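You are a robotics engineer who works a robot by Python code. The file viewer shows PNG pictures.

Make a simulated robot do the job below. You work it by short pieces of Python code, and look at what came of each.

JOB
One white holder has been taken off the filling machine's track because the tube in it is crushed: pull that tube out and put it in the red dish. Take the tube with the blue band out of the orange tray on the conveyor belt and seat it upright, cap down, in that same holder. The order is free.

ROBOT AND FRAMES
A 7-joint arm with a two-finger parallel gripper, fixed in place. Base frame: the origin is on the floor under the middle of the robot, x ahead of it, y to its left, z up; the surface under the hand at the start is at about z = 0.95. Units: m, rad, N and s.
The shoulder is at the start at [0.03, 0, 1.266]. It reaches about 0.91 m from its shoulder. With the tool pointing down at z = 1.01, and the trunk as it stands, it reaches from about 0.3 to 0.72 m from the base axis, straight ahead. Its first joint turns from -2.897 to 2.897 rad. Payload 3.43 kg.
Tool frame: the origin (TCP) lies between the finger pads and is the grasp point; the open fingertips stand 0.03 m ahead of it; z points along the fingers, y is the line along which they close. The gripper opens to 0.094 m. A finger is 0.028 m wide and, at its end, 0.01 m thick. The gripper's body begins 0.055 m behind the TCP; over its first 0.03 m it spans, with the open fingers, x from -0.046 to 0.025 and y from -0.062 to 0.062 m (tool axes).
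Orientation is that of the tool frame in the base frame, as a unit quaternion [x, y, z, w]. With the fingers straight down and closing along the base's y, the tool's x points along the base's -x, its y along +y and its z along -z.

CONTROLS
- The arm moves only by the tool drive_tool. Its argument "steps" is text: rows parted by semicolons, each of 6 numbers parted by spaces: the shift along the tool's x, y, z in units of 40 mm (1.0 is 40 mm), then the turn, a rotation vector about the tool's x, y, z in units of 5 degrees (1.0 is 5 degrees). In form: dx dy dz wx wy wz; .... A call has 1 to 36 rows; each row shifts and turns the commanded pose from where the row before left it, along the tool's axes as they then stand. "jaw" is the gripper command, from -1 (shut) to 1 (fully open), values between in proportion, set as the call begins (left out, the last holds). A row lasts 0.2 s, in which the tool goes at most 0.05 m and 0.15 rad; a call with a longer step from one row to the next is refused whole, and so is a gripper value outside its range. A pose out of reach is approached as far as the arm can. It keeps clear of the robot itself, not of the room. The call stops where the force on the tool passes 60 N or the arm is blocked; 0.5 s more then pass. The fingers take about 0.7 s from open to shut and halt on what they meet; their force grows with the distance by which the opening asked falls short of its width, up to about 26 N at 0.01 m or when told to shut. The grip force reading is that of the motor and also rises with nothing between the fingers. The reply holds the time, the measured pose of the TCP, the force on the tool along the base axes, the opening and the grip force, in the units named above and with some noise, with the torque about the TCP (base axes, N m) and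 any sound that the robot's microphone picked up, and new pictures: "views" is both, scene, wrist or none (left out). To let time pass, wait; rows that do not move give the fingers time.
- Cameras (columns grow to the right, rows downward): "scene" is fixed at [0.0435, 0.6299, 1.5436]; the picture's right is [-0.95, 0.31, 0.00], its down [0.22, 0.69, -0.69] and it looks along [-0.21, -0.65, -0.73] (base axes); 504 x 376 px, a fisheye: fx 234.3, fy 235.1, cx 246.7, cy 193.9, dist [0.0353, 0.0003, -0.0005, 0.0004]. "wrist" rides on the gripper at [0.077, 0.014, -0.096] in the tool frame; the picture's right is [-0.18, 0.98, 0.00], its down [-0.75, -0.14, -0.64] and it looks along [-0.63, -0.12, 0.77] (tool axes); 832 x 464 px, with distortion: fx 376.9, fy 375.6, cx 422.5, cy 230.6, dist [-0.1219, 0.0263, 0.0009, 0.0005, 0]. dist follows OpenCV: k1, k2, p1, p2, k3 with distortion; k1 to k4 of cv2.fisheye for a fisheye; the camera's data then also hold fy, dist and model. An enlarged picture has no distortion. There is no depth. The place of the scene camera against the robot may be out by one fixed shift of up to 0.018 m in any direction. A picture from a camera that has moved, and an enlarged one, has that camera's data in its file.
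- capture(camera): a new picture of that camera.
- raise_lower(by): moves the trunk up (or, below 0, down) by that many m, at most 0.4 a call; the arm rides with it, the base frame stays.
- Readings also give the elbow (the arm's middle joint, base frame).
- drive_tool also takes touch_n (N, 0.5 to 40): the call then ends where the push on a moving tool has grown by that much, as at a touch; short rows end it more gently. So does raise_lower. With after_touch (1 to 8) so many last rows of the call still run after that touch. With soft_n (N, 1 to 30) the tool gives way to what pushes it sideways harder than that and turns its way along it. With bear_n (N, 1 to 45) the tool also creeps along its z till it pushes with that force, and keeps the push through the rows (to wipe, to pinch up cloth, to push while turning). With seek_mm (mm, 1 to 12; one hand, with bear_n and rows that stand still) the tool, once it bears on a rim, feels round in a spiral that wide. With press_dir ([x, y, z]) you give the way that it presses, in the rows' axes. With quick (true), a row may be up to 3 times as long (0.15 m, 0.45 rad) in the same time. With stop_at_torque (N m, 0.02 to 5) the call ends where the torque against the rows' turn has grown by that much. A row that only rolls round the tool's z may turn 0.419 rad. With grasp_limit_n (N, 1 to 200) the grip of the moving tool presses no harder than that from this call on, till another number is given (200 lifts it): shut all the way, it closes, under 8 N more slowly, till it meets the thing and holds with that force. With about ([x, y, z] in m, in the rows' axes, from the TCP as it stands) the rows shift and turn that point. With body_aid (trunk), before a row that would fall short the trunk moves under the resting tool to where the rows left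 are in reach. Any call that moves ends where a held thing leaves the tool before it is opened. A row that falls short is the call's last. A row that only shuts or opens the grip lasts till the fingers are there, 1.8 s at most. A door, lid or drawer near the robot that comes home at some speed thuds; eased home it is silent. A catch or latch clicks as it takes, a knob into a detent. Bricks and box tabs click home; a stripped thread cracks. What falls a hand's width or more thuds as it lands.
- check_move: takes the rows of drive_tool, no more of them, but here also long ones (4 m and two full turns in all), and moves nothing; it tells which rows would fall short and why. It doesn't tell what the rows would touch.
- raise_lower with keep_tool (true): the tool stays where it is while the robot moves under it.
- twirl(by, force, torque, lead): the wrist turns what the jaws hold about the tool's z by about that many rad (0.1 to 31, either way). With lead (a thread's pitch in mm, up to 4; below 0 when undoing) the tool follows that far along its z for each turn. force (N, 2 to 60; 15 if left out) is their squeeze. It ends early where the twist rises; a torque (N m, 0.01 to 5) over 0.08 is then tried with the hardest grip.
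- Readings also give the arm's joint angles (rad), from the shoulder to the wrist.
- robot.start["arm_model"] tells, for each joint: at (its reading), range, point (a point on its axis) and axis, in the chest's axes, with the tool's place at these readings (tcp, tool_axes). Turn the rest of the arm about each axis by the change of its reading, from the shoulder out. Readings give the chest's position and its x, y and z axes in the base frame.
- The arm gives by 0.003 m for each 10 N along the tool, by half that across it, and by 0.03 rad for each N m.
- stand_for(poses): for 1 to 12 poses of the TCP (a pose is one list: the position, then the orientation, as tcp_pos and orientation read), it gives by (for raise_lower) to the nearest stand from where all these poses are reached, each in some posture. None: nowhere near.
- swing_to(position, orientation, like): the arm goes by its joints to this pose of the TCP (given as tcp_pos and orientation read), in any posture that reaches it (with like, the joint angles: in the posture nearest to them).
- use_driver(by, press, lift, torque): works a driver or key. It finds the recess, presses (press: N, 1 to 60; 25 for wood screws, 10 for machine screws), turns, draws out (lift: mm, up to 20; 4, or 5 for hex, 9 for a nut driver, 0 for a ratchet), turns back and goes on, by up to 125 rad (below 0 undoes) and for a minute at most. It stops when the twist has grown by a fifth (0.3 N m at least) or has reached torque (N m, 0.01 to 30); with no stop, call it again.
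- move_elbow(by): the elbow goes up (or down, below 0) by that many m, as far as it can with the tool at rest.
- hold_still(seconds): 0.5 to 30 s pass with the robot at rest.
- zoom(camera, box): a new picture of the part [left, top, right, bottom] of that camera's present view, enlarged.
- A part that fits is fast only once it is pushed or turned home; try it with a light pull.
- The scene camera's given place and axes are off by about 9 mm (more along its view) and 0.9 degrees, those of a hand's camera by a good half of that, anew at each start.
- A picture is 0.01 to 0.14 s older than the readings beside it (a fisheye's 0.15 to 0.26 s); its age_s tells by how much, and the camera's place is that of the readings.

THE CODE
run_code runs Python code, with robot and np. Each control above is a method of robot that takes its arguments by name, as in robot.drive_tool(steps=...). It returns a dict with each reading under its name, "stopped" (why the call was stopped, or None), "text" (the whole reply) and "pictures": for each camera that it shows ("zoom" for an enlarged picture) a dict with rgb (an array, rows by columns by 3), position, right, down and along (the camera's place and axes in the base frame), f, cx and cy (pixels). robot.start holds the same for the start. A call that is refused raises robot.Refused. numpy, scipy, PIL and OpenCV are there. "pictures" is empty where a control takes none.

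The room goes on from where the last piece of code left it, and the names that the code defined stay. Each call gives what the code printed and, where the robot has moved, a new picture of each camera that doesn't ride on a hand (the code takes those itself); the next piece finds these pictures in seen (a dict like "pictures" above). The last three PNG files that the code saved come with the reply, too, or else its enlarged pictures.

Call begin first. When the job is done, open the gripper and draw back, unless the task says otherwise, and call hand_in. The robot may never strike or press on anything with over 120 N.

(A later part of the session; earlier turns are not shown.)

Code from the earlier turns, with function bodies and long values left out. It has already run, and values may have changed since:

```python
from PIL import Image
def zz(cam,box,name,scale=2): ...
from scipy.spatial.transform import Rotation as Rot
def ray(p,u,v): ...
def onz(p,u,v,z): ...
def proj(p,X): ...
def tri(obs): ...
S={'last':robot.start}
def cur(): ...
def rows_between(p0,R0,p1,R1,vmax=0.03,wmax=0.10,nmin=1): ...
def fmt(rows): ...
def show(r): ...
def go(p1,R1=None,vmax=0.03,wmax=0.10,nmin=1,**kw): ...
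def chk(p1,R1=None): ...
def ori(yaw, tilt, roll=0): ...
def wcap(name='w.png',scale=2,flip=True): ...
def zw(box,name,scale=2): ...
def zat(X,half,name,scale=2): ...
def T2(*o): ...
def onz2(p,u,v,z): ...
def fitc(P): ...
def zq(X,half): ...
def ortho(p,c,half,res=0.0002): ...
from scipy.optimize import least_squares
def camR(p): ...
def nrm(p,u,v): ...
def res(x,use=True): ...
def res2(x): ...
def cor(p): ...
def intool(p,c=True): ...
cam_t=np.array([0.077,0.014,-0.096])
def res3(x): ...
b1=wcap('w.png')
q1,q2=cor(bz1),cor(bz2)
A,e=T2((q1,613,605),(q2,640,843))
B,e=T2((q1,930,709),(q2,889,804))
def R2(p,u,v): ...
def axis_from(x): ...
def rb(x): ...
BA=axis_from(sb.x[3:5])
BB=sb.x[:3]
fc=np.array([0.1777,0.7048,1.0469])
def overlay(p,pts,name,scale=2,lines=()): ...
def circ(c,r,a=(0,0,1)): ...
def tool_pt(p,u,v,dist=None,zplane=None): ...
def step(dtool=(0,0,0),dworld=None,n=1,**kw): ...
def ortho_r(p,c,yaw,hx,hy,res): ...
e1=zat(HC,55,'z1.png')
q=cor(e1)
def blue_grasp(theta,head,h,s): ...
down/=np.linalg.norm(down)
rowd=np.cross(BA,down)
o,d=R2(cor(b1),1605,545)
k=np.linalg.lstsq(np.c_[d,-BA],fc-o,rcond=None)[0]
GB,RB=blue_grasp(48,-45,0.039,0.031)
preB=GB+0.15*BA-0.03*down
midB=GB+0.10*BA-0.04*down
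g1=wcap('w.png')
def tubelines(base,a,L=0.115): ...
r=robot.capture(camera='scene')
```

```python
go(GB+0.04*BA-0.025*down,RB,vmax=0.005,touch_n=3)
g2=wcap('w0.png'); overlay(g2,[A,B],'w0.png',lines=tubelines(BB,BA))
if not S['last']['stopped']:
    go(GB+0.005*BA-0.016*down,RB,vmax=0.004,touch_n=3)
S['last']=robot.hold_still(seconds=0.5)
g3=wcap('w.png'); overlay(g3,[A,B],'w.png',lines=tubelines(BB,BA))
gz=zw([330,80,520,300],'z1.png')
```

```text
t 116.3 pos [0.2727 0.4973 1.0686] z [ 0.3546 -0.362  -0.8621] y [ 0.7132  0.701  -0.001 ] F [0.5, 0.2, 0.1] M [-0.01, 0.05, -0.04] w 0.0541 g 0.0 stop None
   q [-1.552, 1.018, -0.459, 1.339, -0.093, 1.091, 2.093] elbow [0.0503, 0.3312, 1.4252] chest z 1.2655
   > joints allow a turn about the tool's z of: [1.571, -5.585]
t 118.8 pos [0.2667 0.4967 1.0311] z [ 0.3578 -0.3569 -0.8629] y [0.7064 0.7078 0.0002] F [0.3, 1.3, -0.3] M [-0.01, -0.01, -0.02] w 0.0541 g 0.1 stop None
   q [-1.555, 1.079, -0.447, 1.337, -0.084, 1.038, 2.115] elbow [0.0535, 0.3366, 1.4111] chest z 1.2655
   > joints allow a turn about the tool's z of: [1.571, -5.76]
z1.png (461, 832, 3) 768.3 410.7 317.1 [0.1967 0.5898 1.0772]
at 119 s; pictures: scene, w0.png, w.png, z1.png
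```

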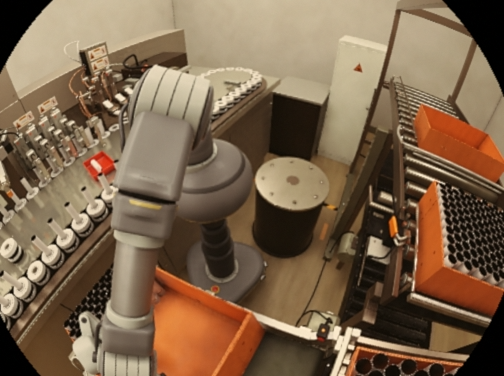

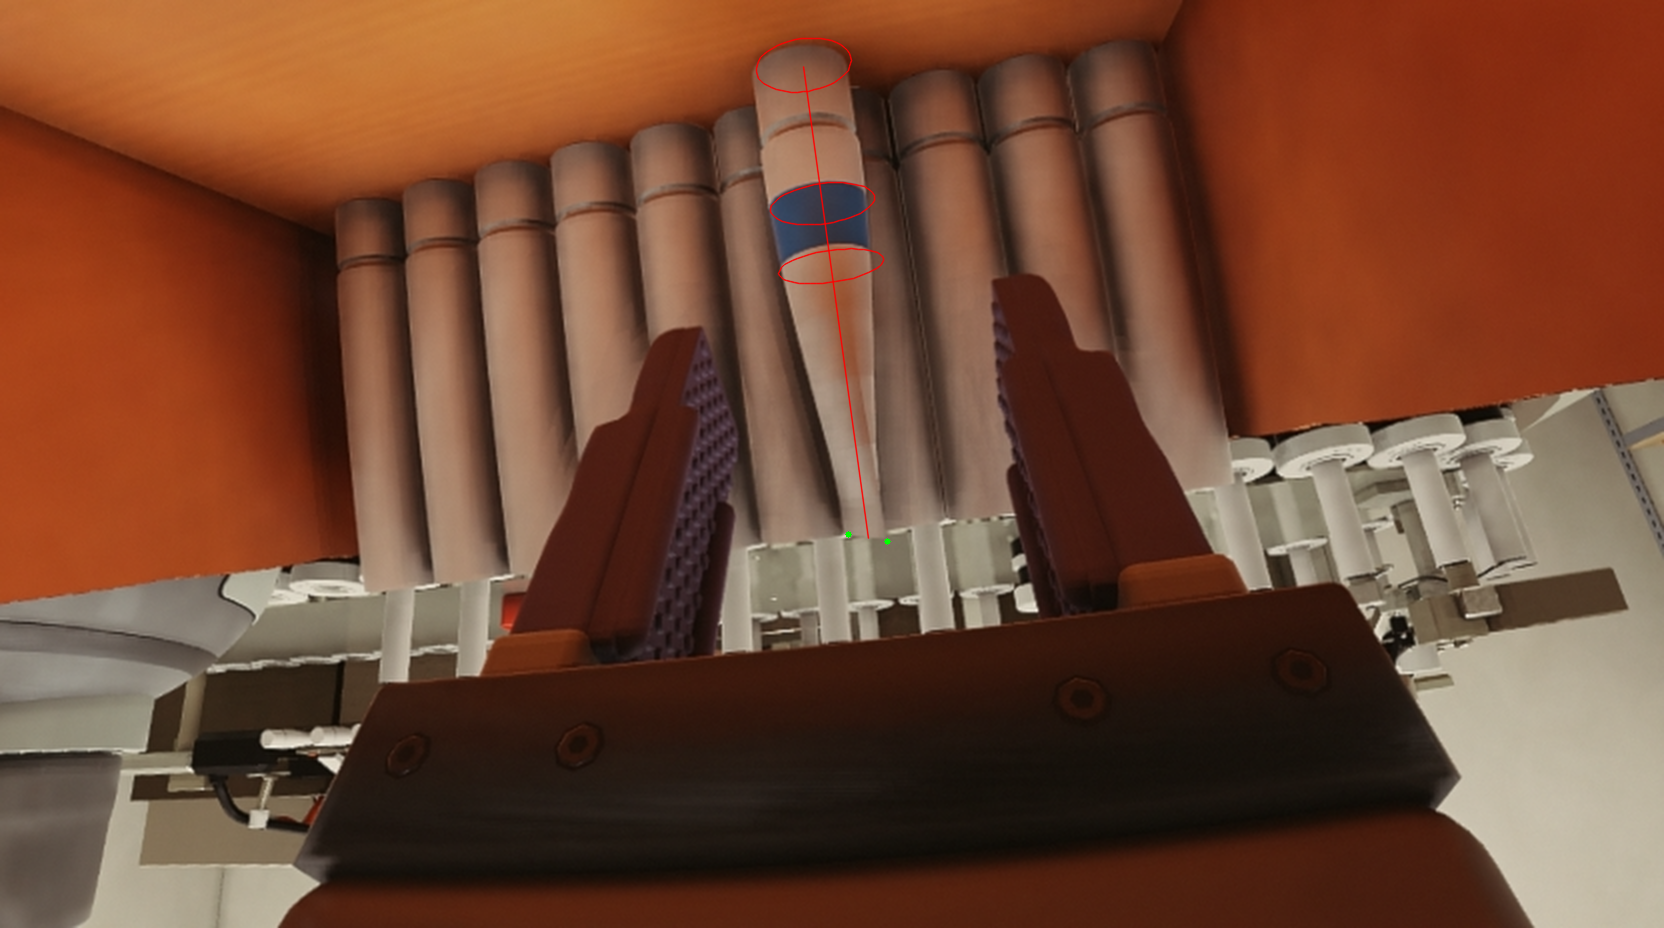

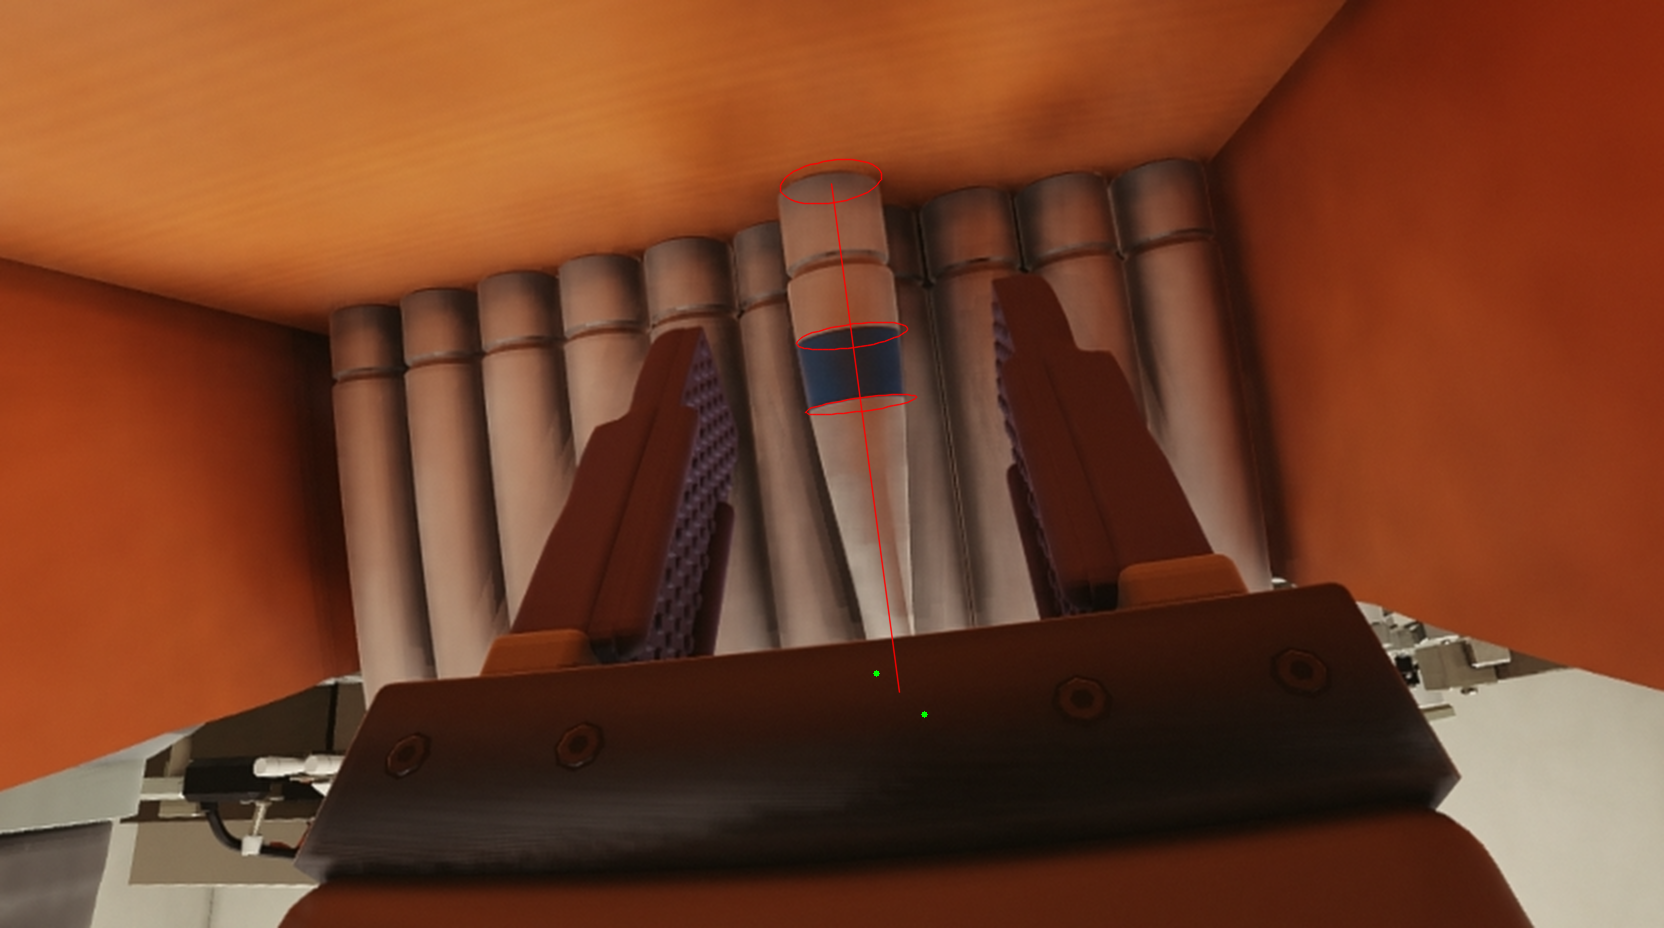

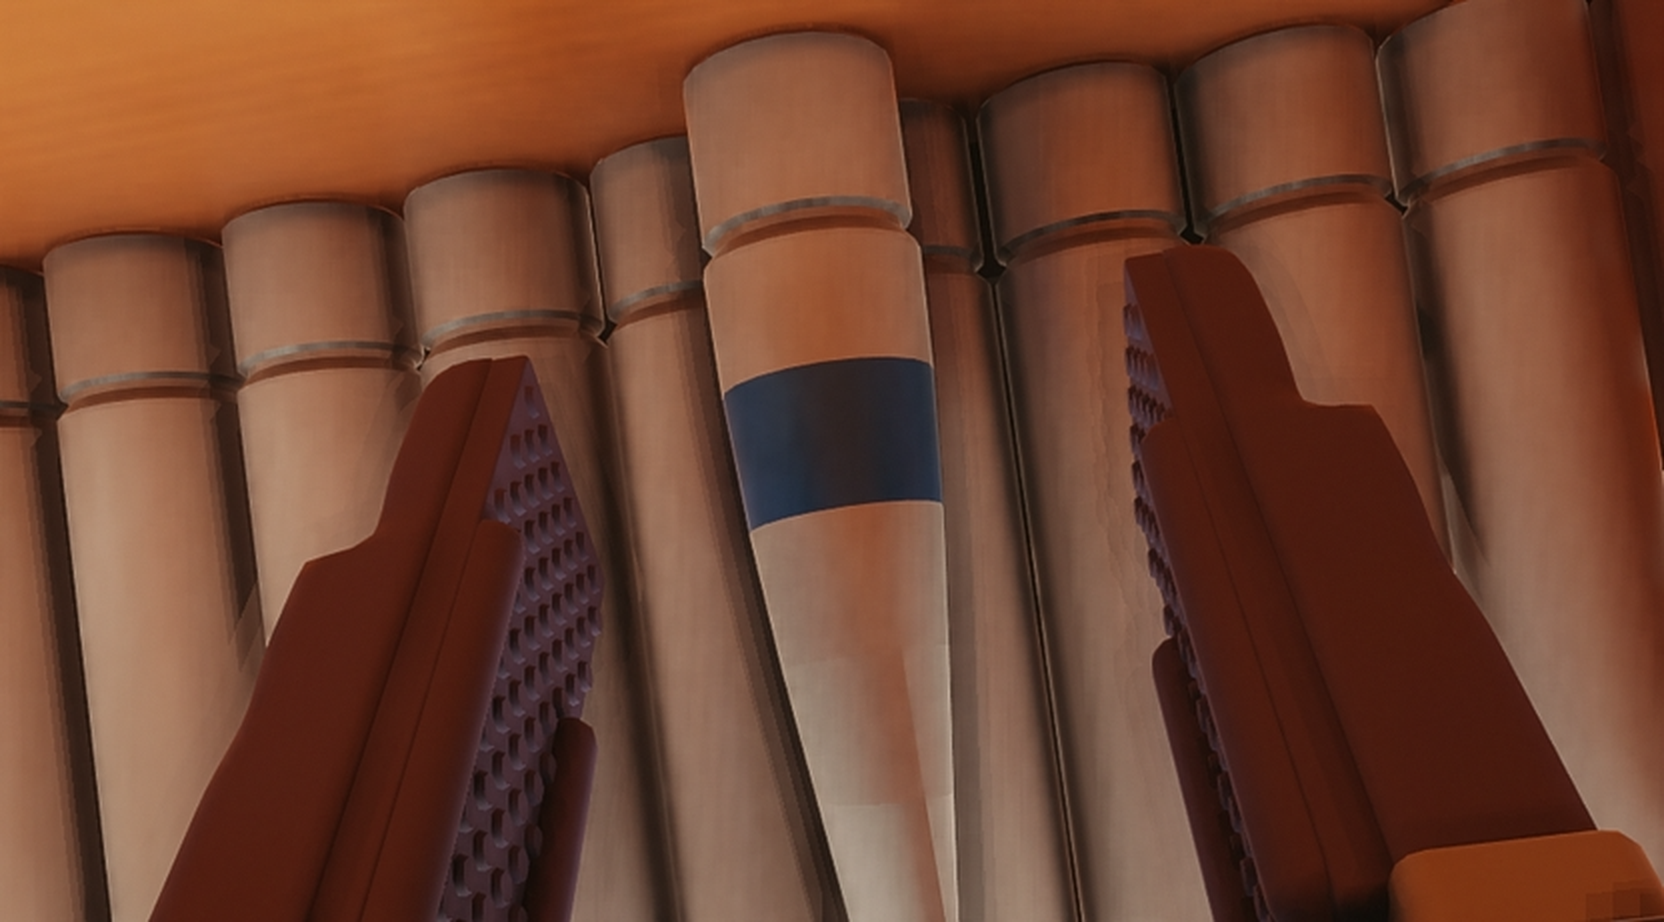

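```python
q3=cor(gz)
arcs={0:[(q1,[(880,168),(910,138),(955,124),(1000,135),(1030,162),(1039,200)]),(q2,[(872,240),(895,219),(932,211),(975,222),(1002,246),(1009,275)]),(q3,[(692,68),(730,44),(790,31),(850,34),(882,48)])],
1:[(q1,[(868,207),(895,190),(930,184),(970,193),(1000,215),(1017,243)]),(q2,[(858,300),(880,289),(910,286),(945,296),(972,318),(988,345)]),(q3,[(712,238),(750,213),(810,203),(860,201),(900,210)])]}
def rb2(x):
    base=x[:3];a=axis_from(x[3:5]);L=x[5];hs=[0,x[6]];rs=[x[7],x[8]];out=[]
    for k,l in arcs.items():
        c=base+a*hs[k]
        for p,pts in l:
            for u,v in pts:
                o,d=R2(p,u,v)
                # distance of ray from circle, near side
                C=np.array(circ(c,rs[k],a)); e1=(C[0]-c); e2=np.cross(a,e1); t=np.linspace(0,2*np.pi,1500); C=c+np.outer(np.cos(t),e1)+np.outer(np.sin(t),e2)
                C=C[(C-c)@(o-c-((o-c)@a)*a)>-0.0005]
                w=C-o; dd=np.linalg.norm(w-np.outer(w@d,d),axis=1); i=dd.argmin()
                tang=np.cross(a,C[i]-c); n=np.cross(tang,d); n/=np.linalg.norm(n); out.append(n@(C[i]-o))
    for (u,v),hh in [((684,90),0.003),((892,70),0.003),((703,240),0.017),((911,212),0.017)]:
        o,d=R2(q3,u,v); n=np.cross(a,d); n/=np.linalg.norm(n); out.append(abs(n@(base-o))-x[8])
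    out+=list((base+a*L-(A+B)/2)*1.5); out.append((B-A)@a*0.5)
    return np.array(out)*1000
sb2=least_squares(rb2,[*BB,0.2242,-0.2245,0.115,0.018,0.0116,0.012],x_scale=0.001,diff_step=None)
print(sb2.x,sb2.fun.round(1)); BA2=axis_from(sb2.x[3:5]); BB2=sb2.x[:3]
print('shift down,row,up',(BB2-BB)@down,(BB2-BB)@rowd,(BB2-BB)@BA, BA2)
# bundle caps: seam lines between neighbours, at cap bottom
for u,v in [(222,225),(403,203),(590,178),(978,115),(1172,80)]:
    o,d=R2(q3,u,v); P=o+d*((BB2+0.001*BA-o)@BA)/(d@BA); print((P-BB2)@down,(P-BB2)@rowd)
print('bundle tops',[tri([(cor(g1),u/2,v/2),(cor(b1),a/2,b/2)]) for (u,v),(a,b) in [((808,326),(876,301)),((891,313),(884,352)),((1148,273),(908,482))]])
```

```text
[ 0.2792  0.4839  0.9623  0.2344 -0.228   0.1119  0.0176  0.0119  0.0115] [ 0.1  0.1  0.2  0.2  0.1 -0.7 -0.4 -0.1  0.2  0.6  0.6 -0.2 -0.3  0.
 -0.  -0.2 -0.4  0.3  0.2  0.1  0.   0.1  0.1 -0.1 -0.1 -0.   0.  -0.
  0.2 -0.3  0.3 -0.  -0.  -0.2 -0.5  0.1 -0.3 -0.  -0.  -0.1 -0.   0.3]
shift down,row,up -0.000849184633501294 -0.0009268361585787284 0.0030084376439205866 [ 0.2228 -0.2167  0.9505]
0.01060024598533733 -0.07091191887737451
0.013760199077276377 -0.04928049170141732
0.016308558175938404 -0.026560590242934706
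0.01794635344530021 0.020602030274295316
0.017629943603601508 0.04336101880483495
bundle tops [(array([0.3068, 0.432 , 1.0628]), [0.0002, 0.0002]), (array([0.3242, 0.4487, 1.0625]), [0.0002, 0.0002]), (array([0.3754, 0.5005, 1.0622]), [0.0001, 0.0001])]
at 119 s; pictures: none, as the robot has not moved
```

```python
BB,BA=BB2,BA2
down=np.array([0.7071,-0.7071,0]); down=down-(down@BA)*BA; down/=np.linalg.norm(down); rowd=np.cross(BA,down)
GB,RB=blue_grasp(48,-45,0.037,0.031)
def rel():
    P,R=cur()
    for n,t in [('tip+x',[0.0135,0,0.0292]),('tip-x',[-0.0135,0,0.0292])]:
        v=P+R.apply(t)-BB; print('   ',n,'down %.4f row %.4f up %.4f'%(v@down,v@rowd,v@BA))
rel()
go(GB,RB,vmax=0.002,touch_n=2.5,jaw=-0.1)
S['last']=robot.hold_still(seconds=1.0); show(S['last']); rel()
g4=wcap('w.png'); overlay(g4,[A,B],'w.png',lines=tubelines(BB,BA,0.112))
gz2=zw([330,80,520,300],'z1.png')
```

```text
tip+x down -0.0253 row -0.0000 up 0.0305
    tip-x down -0.0074 row -0.0001 up 0.0507
t 121.4 pos [0.2747 0.4873 1.0248] z [ 0.352  -0.3564 -0.8655] y [ 0.7067  0.7075 -0.004 ] F [-0.2, -0.3, 0.3] M [-0.03, -0.01, 0.0] w 0.0418 g 0.0 stop None
   q [-1.538, 1.073, -0.445, 1.374, -0.084, 0.998, 2.101] elbow [0.0551, 0.3338, 1.4094] chest z 1.2655
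   > joints allow a turn about the tool's z of: [1.571, -5.76]
t 122.4 pos [0.2751 0.4876 1.0247] z [ 0.352  -0.3564 -0.8655] y [ 0.7067  0.7075 -0.004 ] F [0.5, -0.9, 0.5] M [-0.03, 0.01, 0.0] w 0.0418 g 0.2 stop None
   q [-1.538, 1.075, -0.445, 1.372, -0.084, 0.998, 2.101] elbow [0.058, 0.3352, 1.4082] chest z 1.2655
   > mean force: [-0.09, 0.04, -0.24]
    tip+x down -0.0119 row -0.0006 up 0.0281
    tip-x down 0.0061 row -0.0006 up 0.0482
z1.png (461, 832, 3) 768.3 410.7 317.1 [0.2052 0.5784 1.0701]
at 122 s; pictures: scene, w.png, z1.png
```

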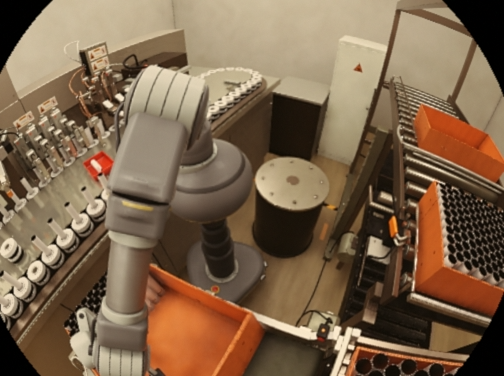

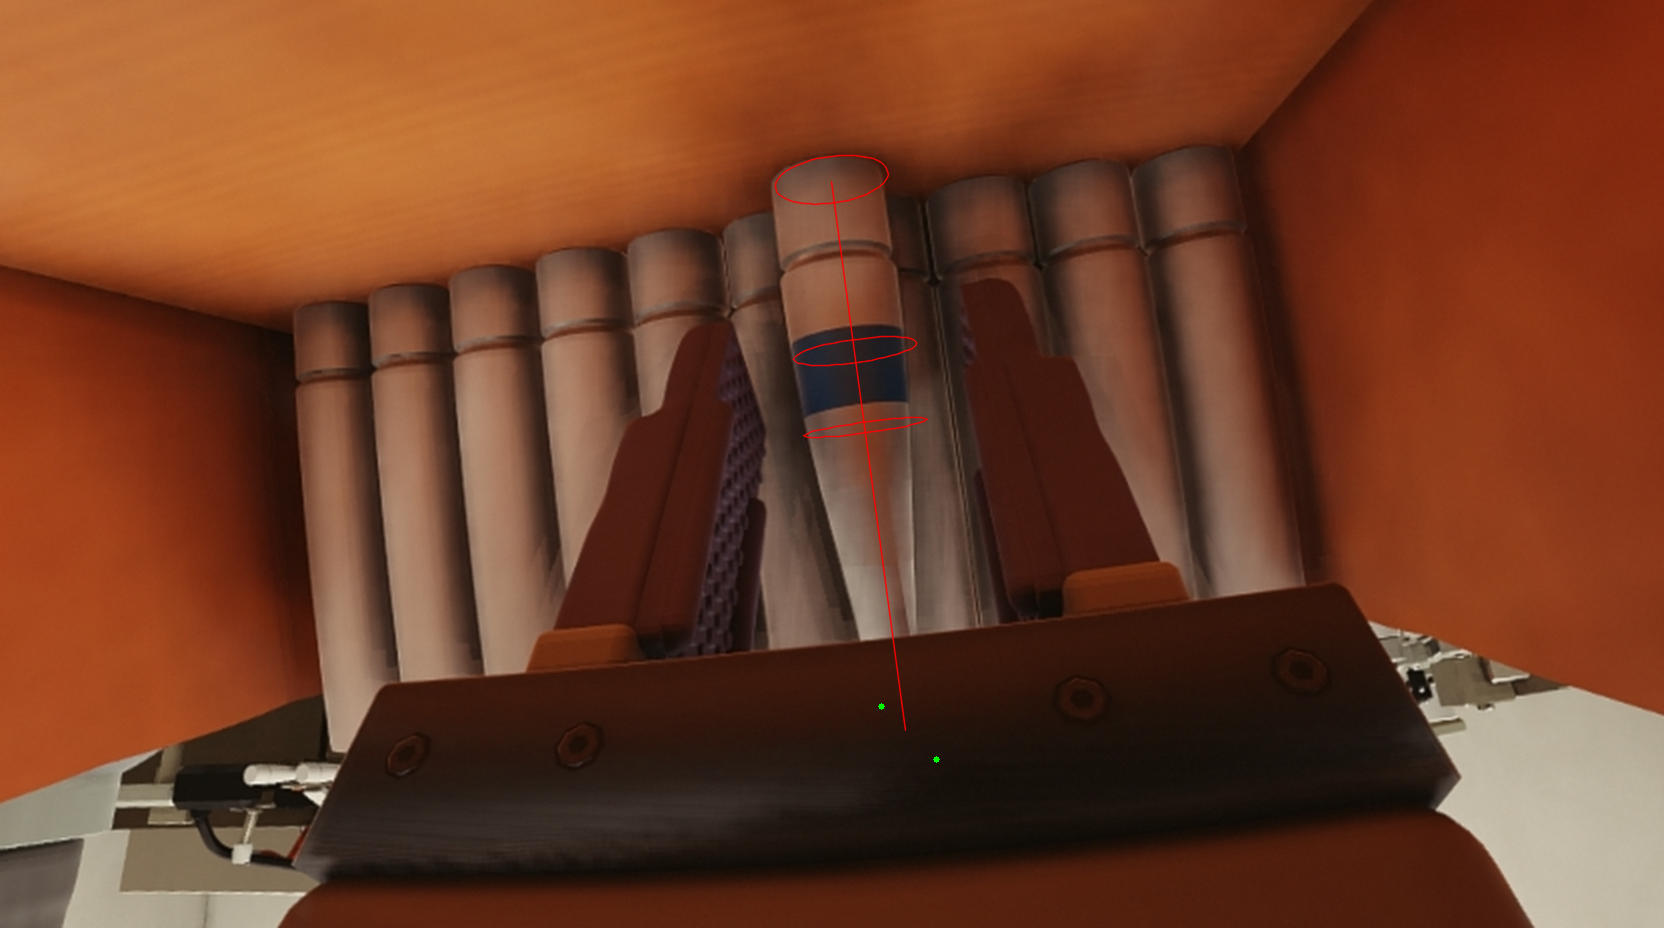

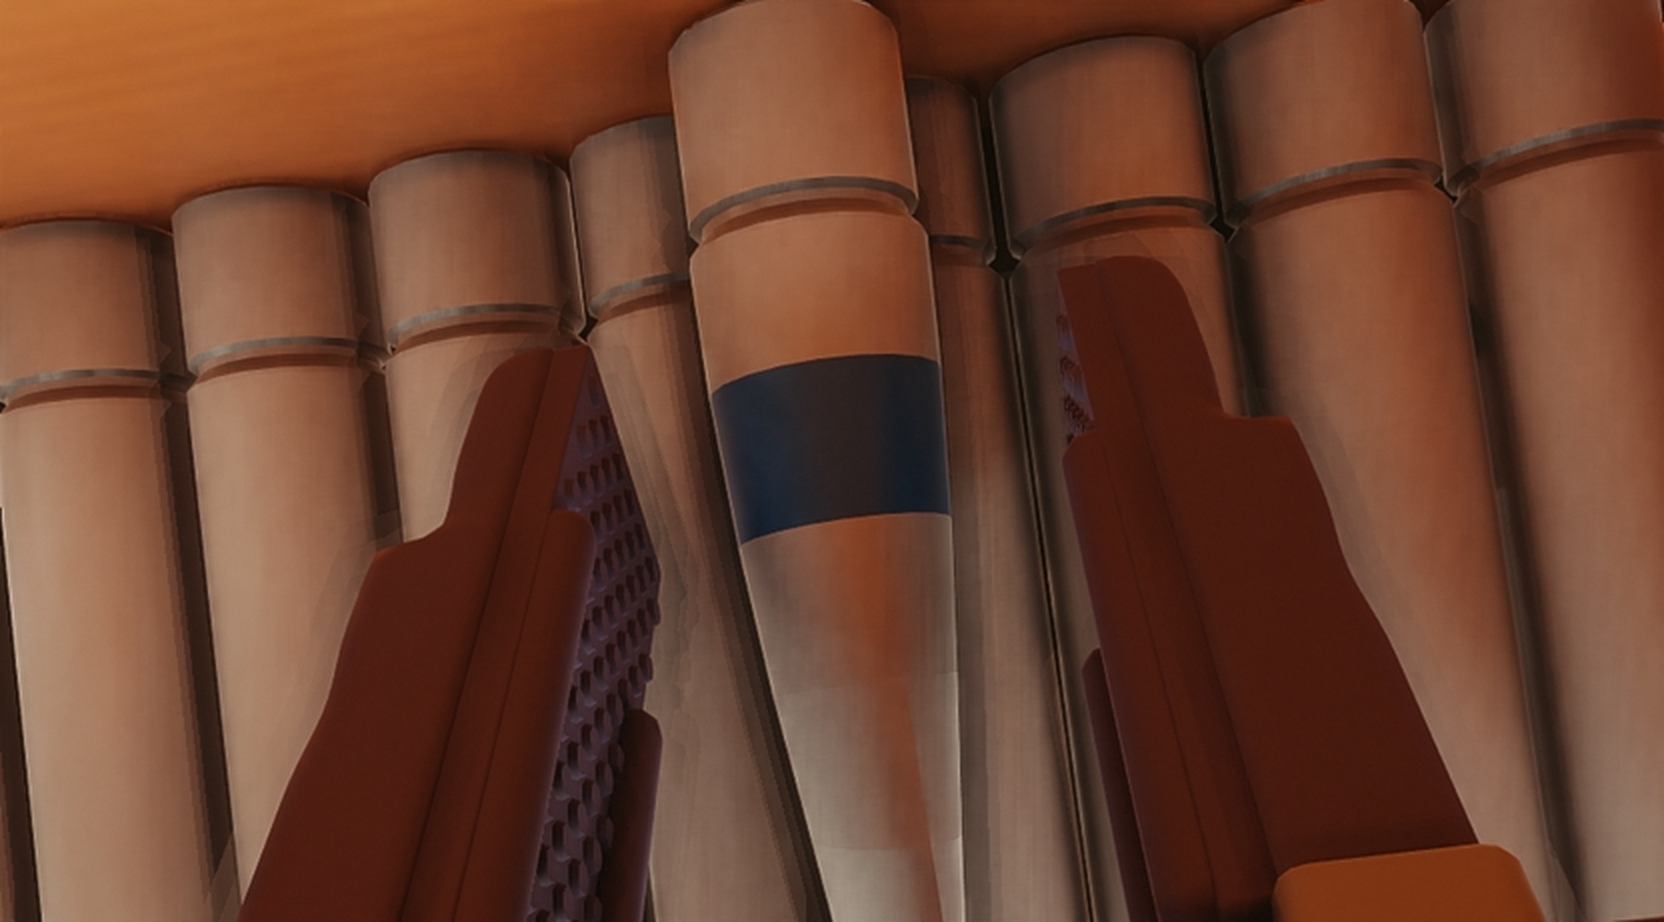

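```python
r=step(dworld=0.0033*down+0.0003*rowd-0.0005*BA,n=4,touch_n=2.5)
S['last']=robot.hold_still(seconds=1.0); show(S['last']); rel()
if not r['stopped'] and np.linalg.norm(S['last']['contact_force'])<2.5:
    step(n=1,jaw=-1,grasp_limit_n=10)
    S['last']=robot.hold_still(seconds=1.0); show(S['last']); rel()
g4=wcap('w.png'); overlay(g4,[A,B],'w.png',lines=tubelines(BB,BA,0.112))
gz3=zw([320,65,530,330],'z1.png')
```

```text
t 123.8 pos [0.277  0.4844 1.024 ] z [ 0.352  -0.3564 -0.8655] y [ 0.7067  0.7075 -0.004 ] F [0.0, -0.6, -0.7] M [0.0, 0.0, 0.01] w 0.0418 g 0.2 stop None
   q [-1.536, 1.075, -0.445, 1.381, -0.084, 0.99, 2.1] elbow [0.0583, 0.3335, 1.4089] chest z 1.2655
   > joints allow a turn about the tool's z of: [1.571, -5.76]
t 124.8 pos [0.2774 0.4845 1.024 ] z [ 0.352  -0.3564 -0.8655] y [ 0.7067  0.7075 -0.004 ] F [0.6, 0.7, -0.6] M [0.01, 0.0, 0.01] w 0.0418 g 0.1 stop None
   q [-1.534, 1.075, -0.445, 1.379, -0.084, 0.99, 2.1] elbow [0.057, 0.3352, 1.408] chest z 1.2655
   > mean force: [0.09, 0.05, 0.21]
    tip+x down -0.0081 row -0.0011 up 0.0286
    tip-x down 0.0100 row -0.0011 up 0.0487
t 126.6 pos [0.2774 0.4846 1.0243] z [ 0.352  -0.3564 -0.8655] y [ 0.7067  0.7075 -0.004 ] F [0.2, 0.3, 0.6] M [0.0, 0.02, 0.01] w 0.021 g 9.3 stop None
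   q [-1.534, 1.075, -0.445, 1.377, -0.084, 0.993, 2.098] elbow [0.057, 0.3352, 1.408] chest z 1.2655
   > mean force: [-0.07, -0.03, 0.09]
   > joints allow a turn about the tool's z of: [1.571, -5.76]
t 127.7 pos [0.2774 0.4847 1.0243] z [ 0.352  -0.3564 -0.8655] y [ 0.7067  0.7075 -0.004 ] F [-0.5, 0.4, 0.9] M [-0.02, 0.03, 0.01] w 0.0209 g 9.6 stop None
   q [-1.534, 1.075, -0.445, 1.377, -0.084, 0.993, 2.098] elbow [0.057, 0.3352, 1.408] chest z 1.2655
   > mean force: [-0.07, -0.2, -0.17]
    tip+x down -0.0083 row -0.0010 up 0.0288
    tip-x down 0.0097 row -0.0010 up 0.0490
z1.png (461, 832, 3) 634.6 411.7 289.8 [0.2074 0.5764 1.0676]
at 129 s; pictures: scene, w.png, z1.png
```

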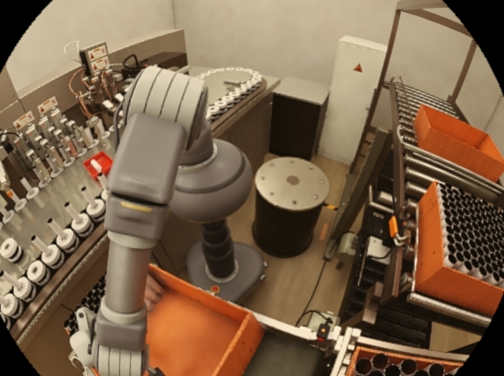

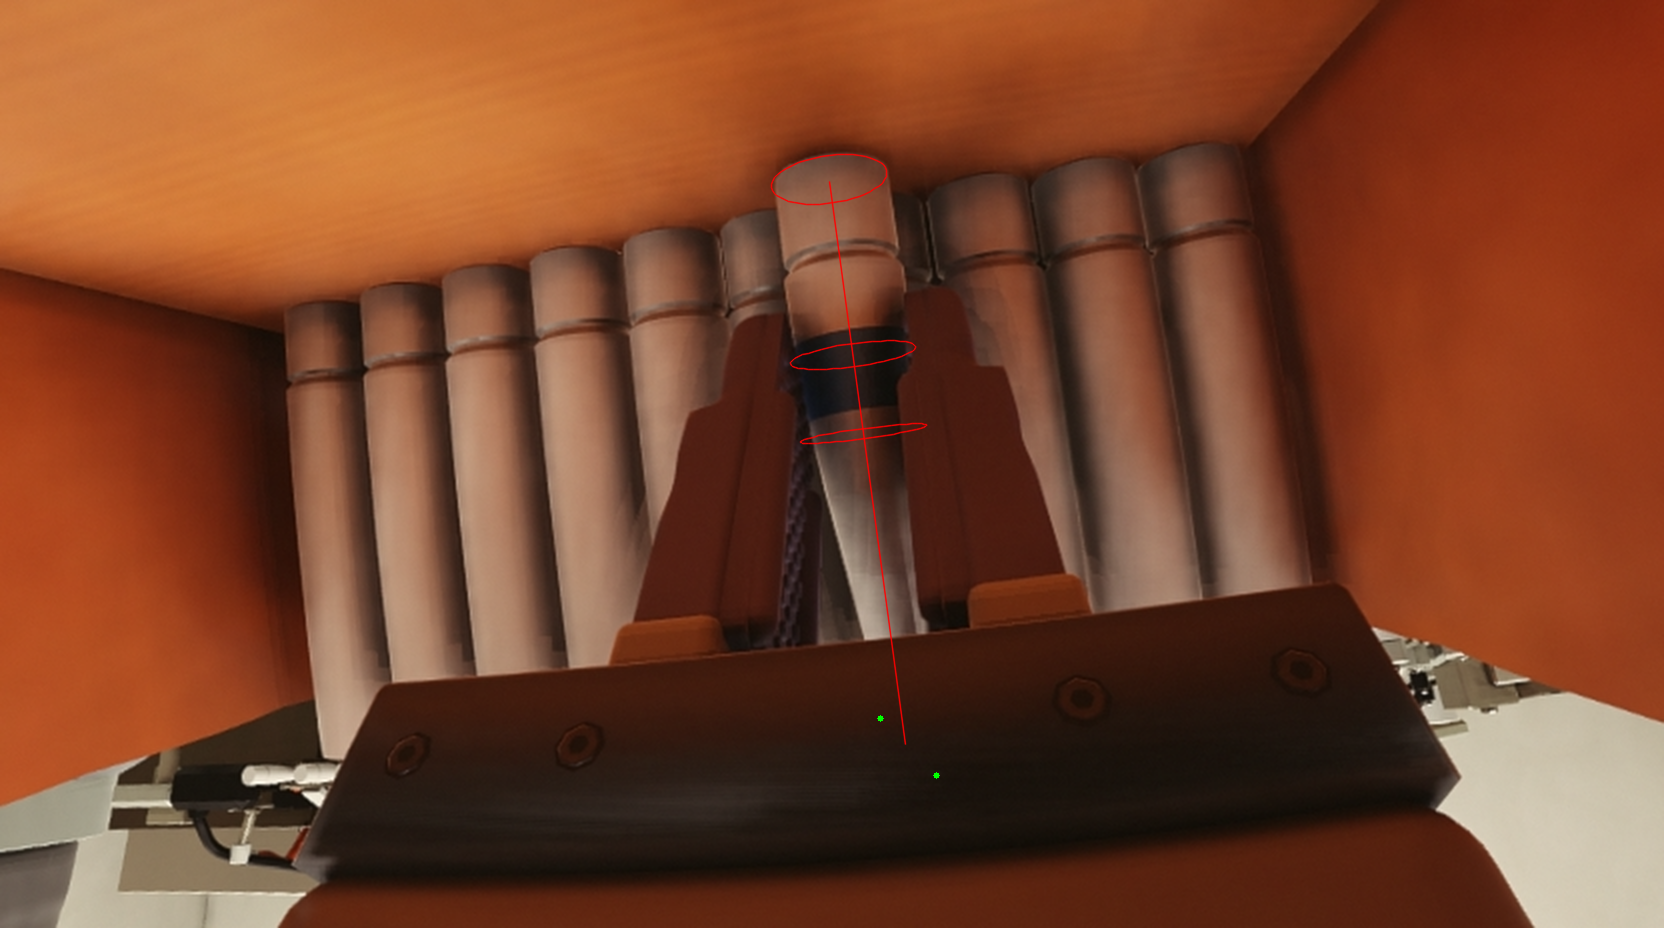

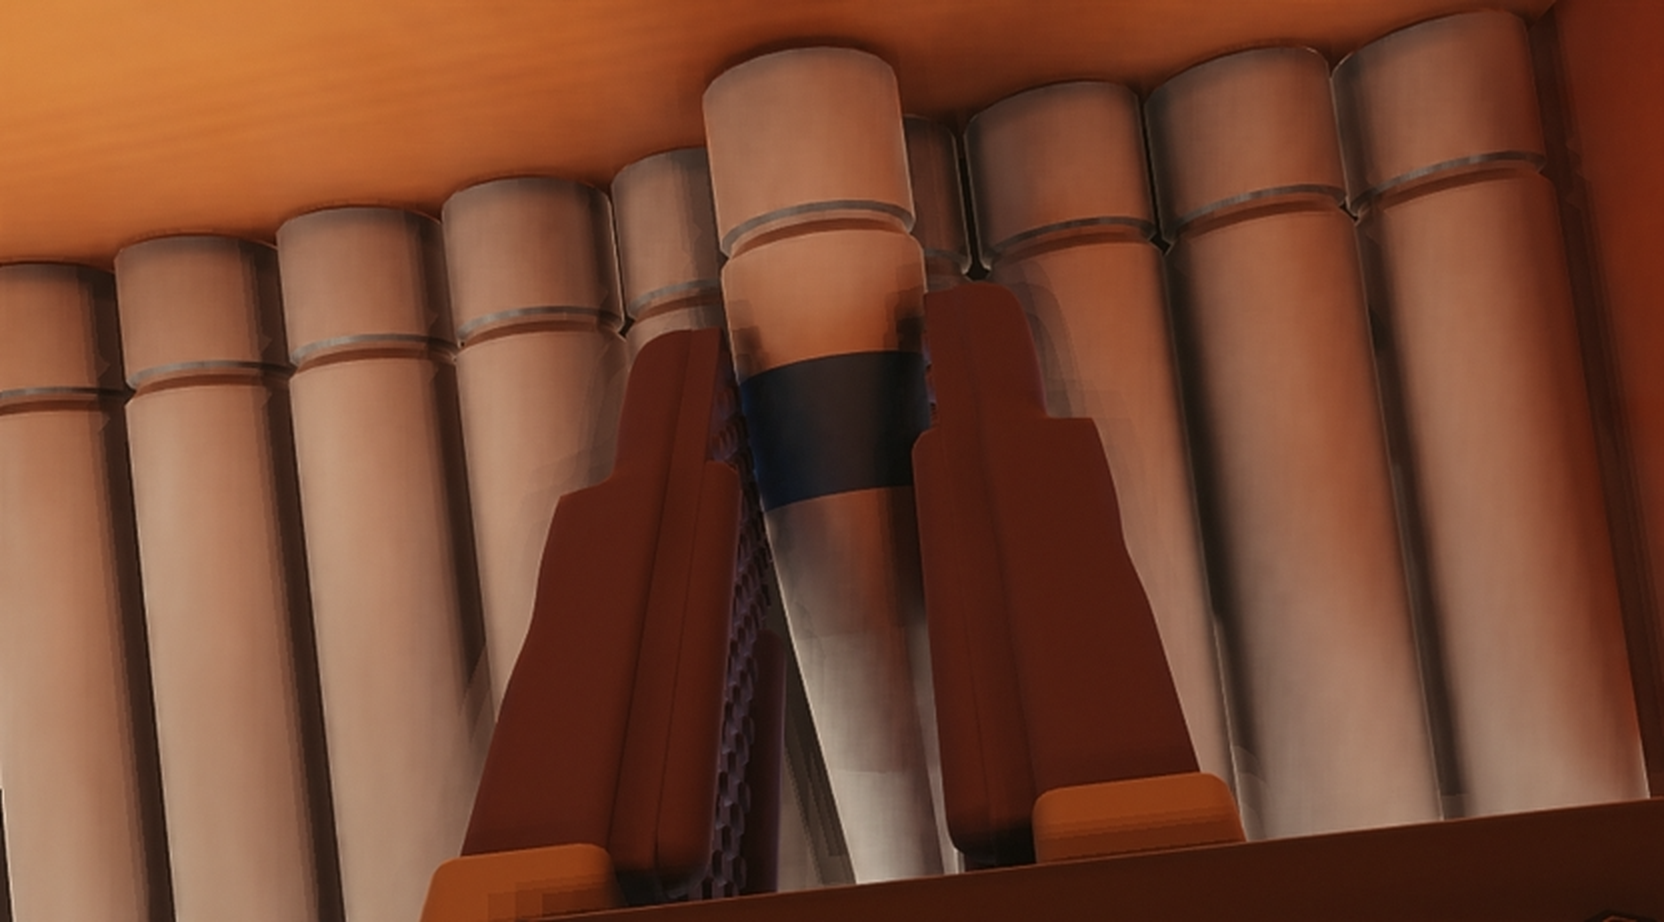

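```python
Pg,Rgr=cur()
tb_t=Rgr.inv().apply(BB-Pg); ta_t=Rgr.inv().apply(BA); print(tb_t,ta_t)
step(dworld=0.008*BA-0.004*down,n=6)
S['last']=robot.hold_still(seconds=1.5); show(S['last'])
gz4=zw([320,65,530,330],'z1.png')
```

```text
[0.0295 0.001  0.0546] [-0.7451  0.0003 -0.667 ]
t 132.0 pos [0.2775 0.4873 1.0322] z [ 0.3479 -0.357  -0.8669] y [ 0.7073  0.7069 -0.0073] F [0.1, -0.7, -0.6] M [0.0, -0.04, -0.05] w 0.0209 g 9.4 stop None
   q [-1.536, 1.059, -0.449, 1.377, -0.086, 1.007, 2.093] elbow [0.0594, 0.3336, 1.4159] chest z 1.2655
   > joints allow a turn about the tool's z of: [1.571, -5.585]
t 133.5 pos [0.2777 0.4856 1.0318] z [ 0.352  -0.3564 -0.8655] y [ 0.7067  0.7075 -0.004 ] F [0.0, -0.3, -1.7] M [-0.02, -0.06, 0.01] w 0.0209 g 9.7 stop None
   q [-1.536, 1.059, -0.449, 1.377, -0.087, 1.007, 2.093] elbow [0.0589, 0.3328, 1.4159] chest z 1.2655
   > mean force: [0.01, -0.08, -0.36]
z1.png (461, 832, 3) 634.6 411.7 289.8 [0.2072 0.577  1.0783]
at 134 s; pictures: scene, z1.png
```

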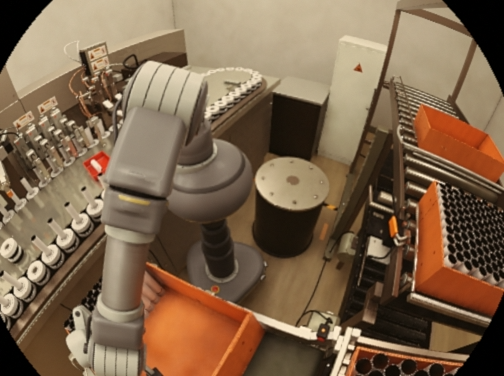

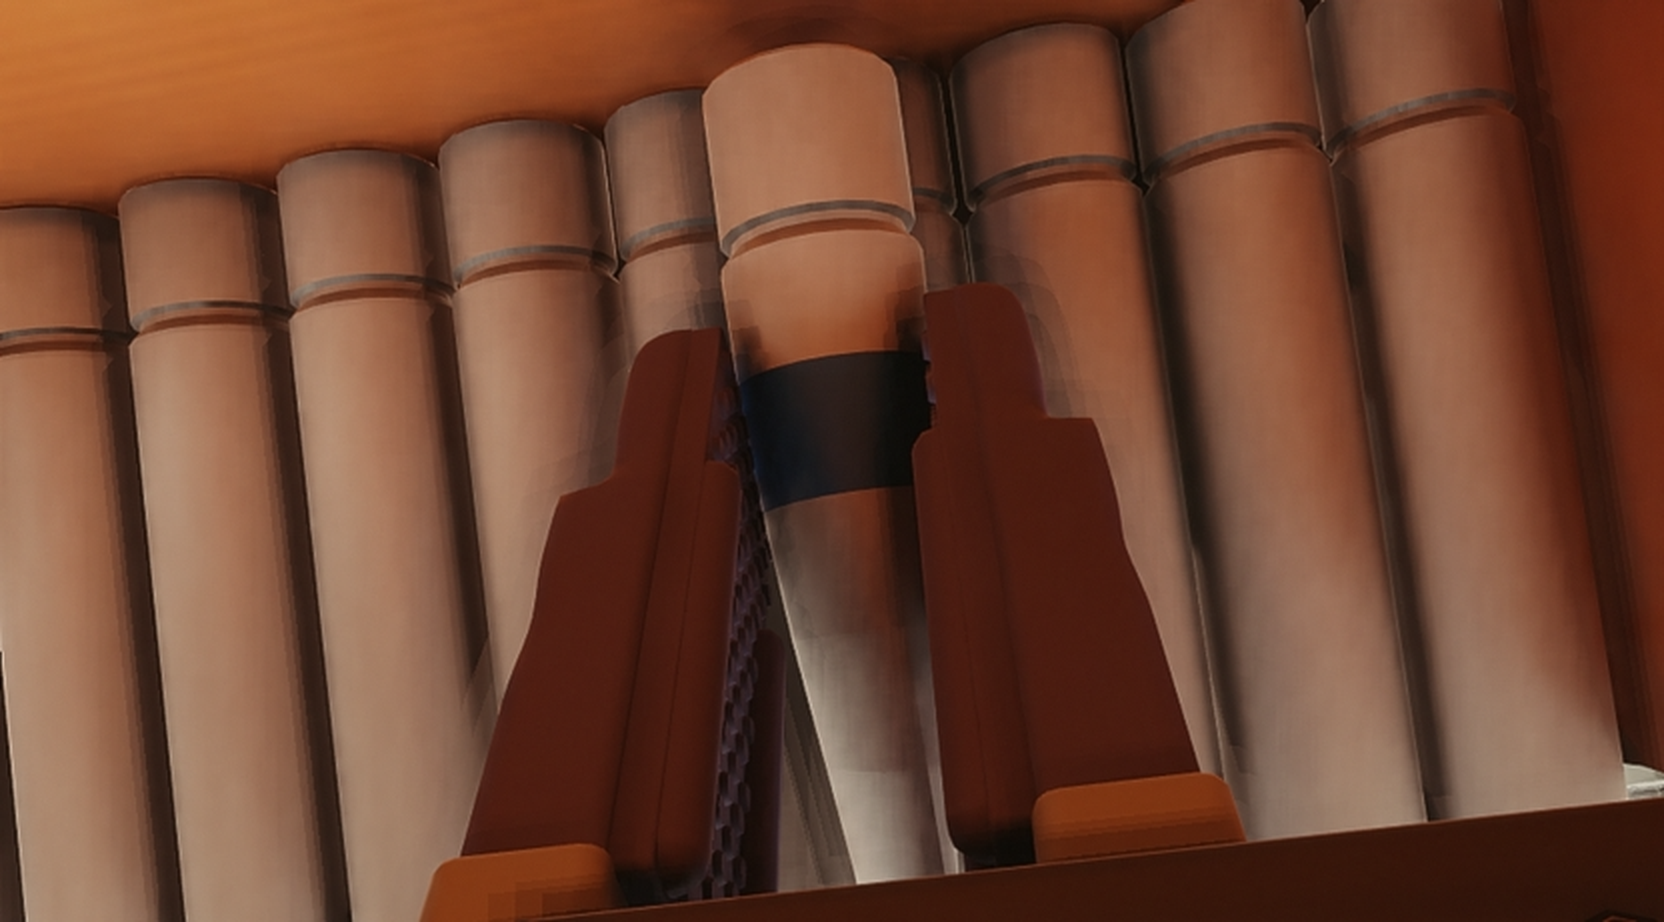

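```python
go(GB+0.04*BA-0.018*down,RB,vmax=0.005)
go(GB+0.17*BA-0.02*down,RB,vmax=0.012)
S['last']=robot.hold_still(seconds=0.5)
gz5=zw([320,65,530,330],'z1.png')
p=wcap('w.png')
```

```text
t 135.6 pos [0.2714 0.4921 1.068 ] z [ 0.352  -0.3564 -0.8655] y [ 0.7067  0.7075 -0.004 ] F [-0.4, -0.3, 0.0] M [0.03, 0.0, 0.01] w 0.0209 g 9.8 stop None
   q [-1.552, 0.998, -0.459, 1.377, -0.094, 1.068, 2.08] elbow [0.051, 0.3247, 1.4339] chest z 1.2655
   > joints allow a turn about the tool's z of: [1.571, -5.585]
t 138.3 pos [0.3036 0.4614 1.1907] z [ 0.3438 -0.3545 -0.8696] y [ 0.7046  0.7095 -0.0106] F [-0.2, -0.4, -0.2] M [0.02, 0.03, -0.01] w 0.0209 g 9.7 stop None
   q [-1.52, 0.77, -0.506, 1.412, -0.148, 1.211, 1.957] elbow [0.0626, 0.2755, 1.503] chest z 1.2655
   > joints allow a turn about the tool's z of: [1.745, -5.411]
z1.png (461, 832, 3) 634.6 411.7 289.8 [0.2344 0.5549 1.238 ]
at 139 s; pictures: scene, z1.png, w.png
```

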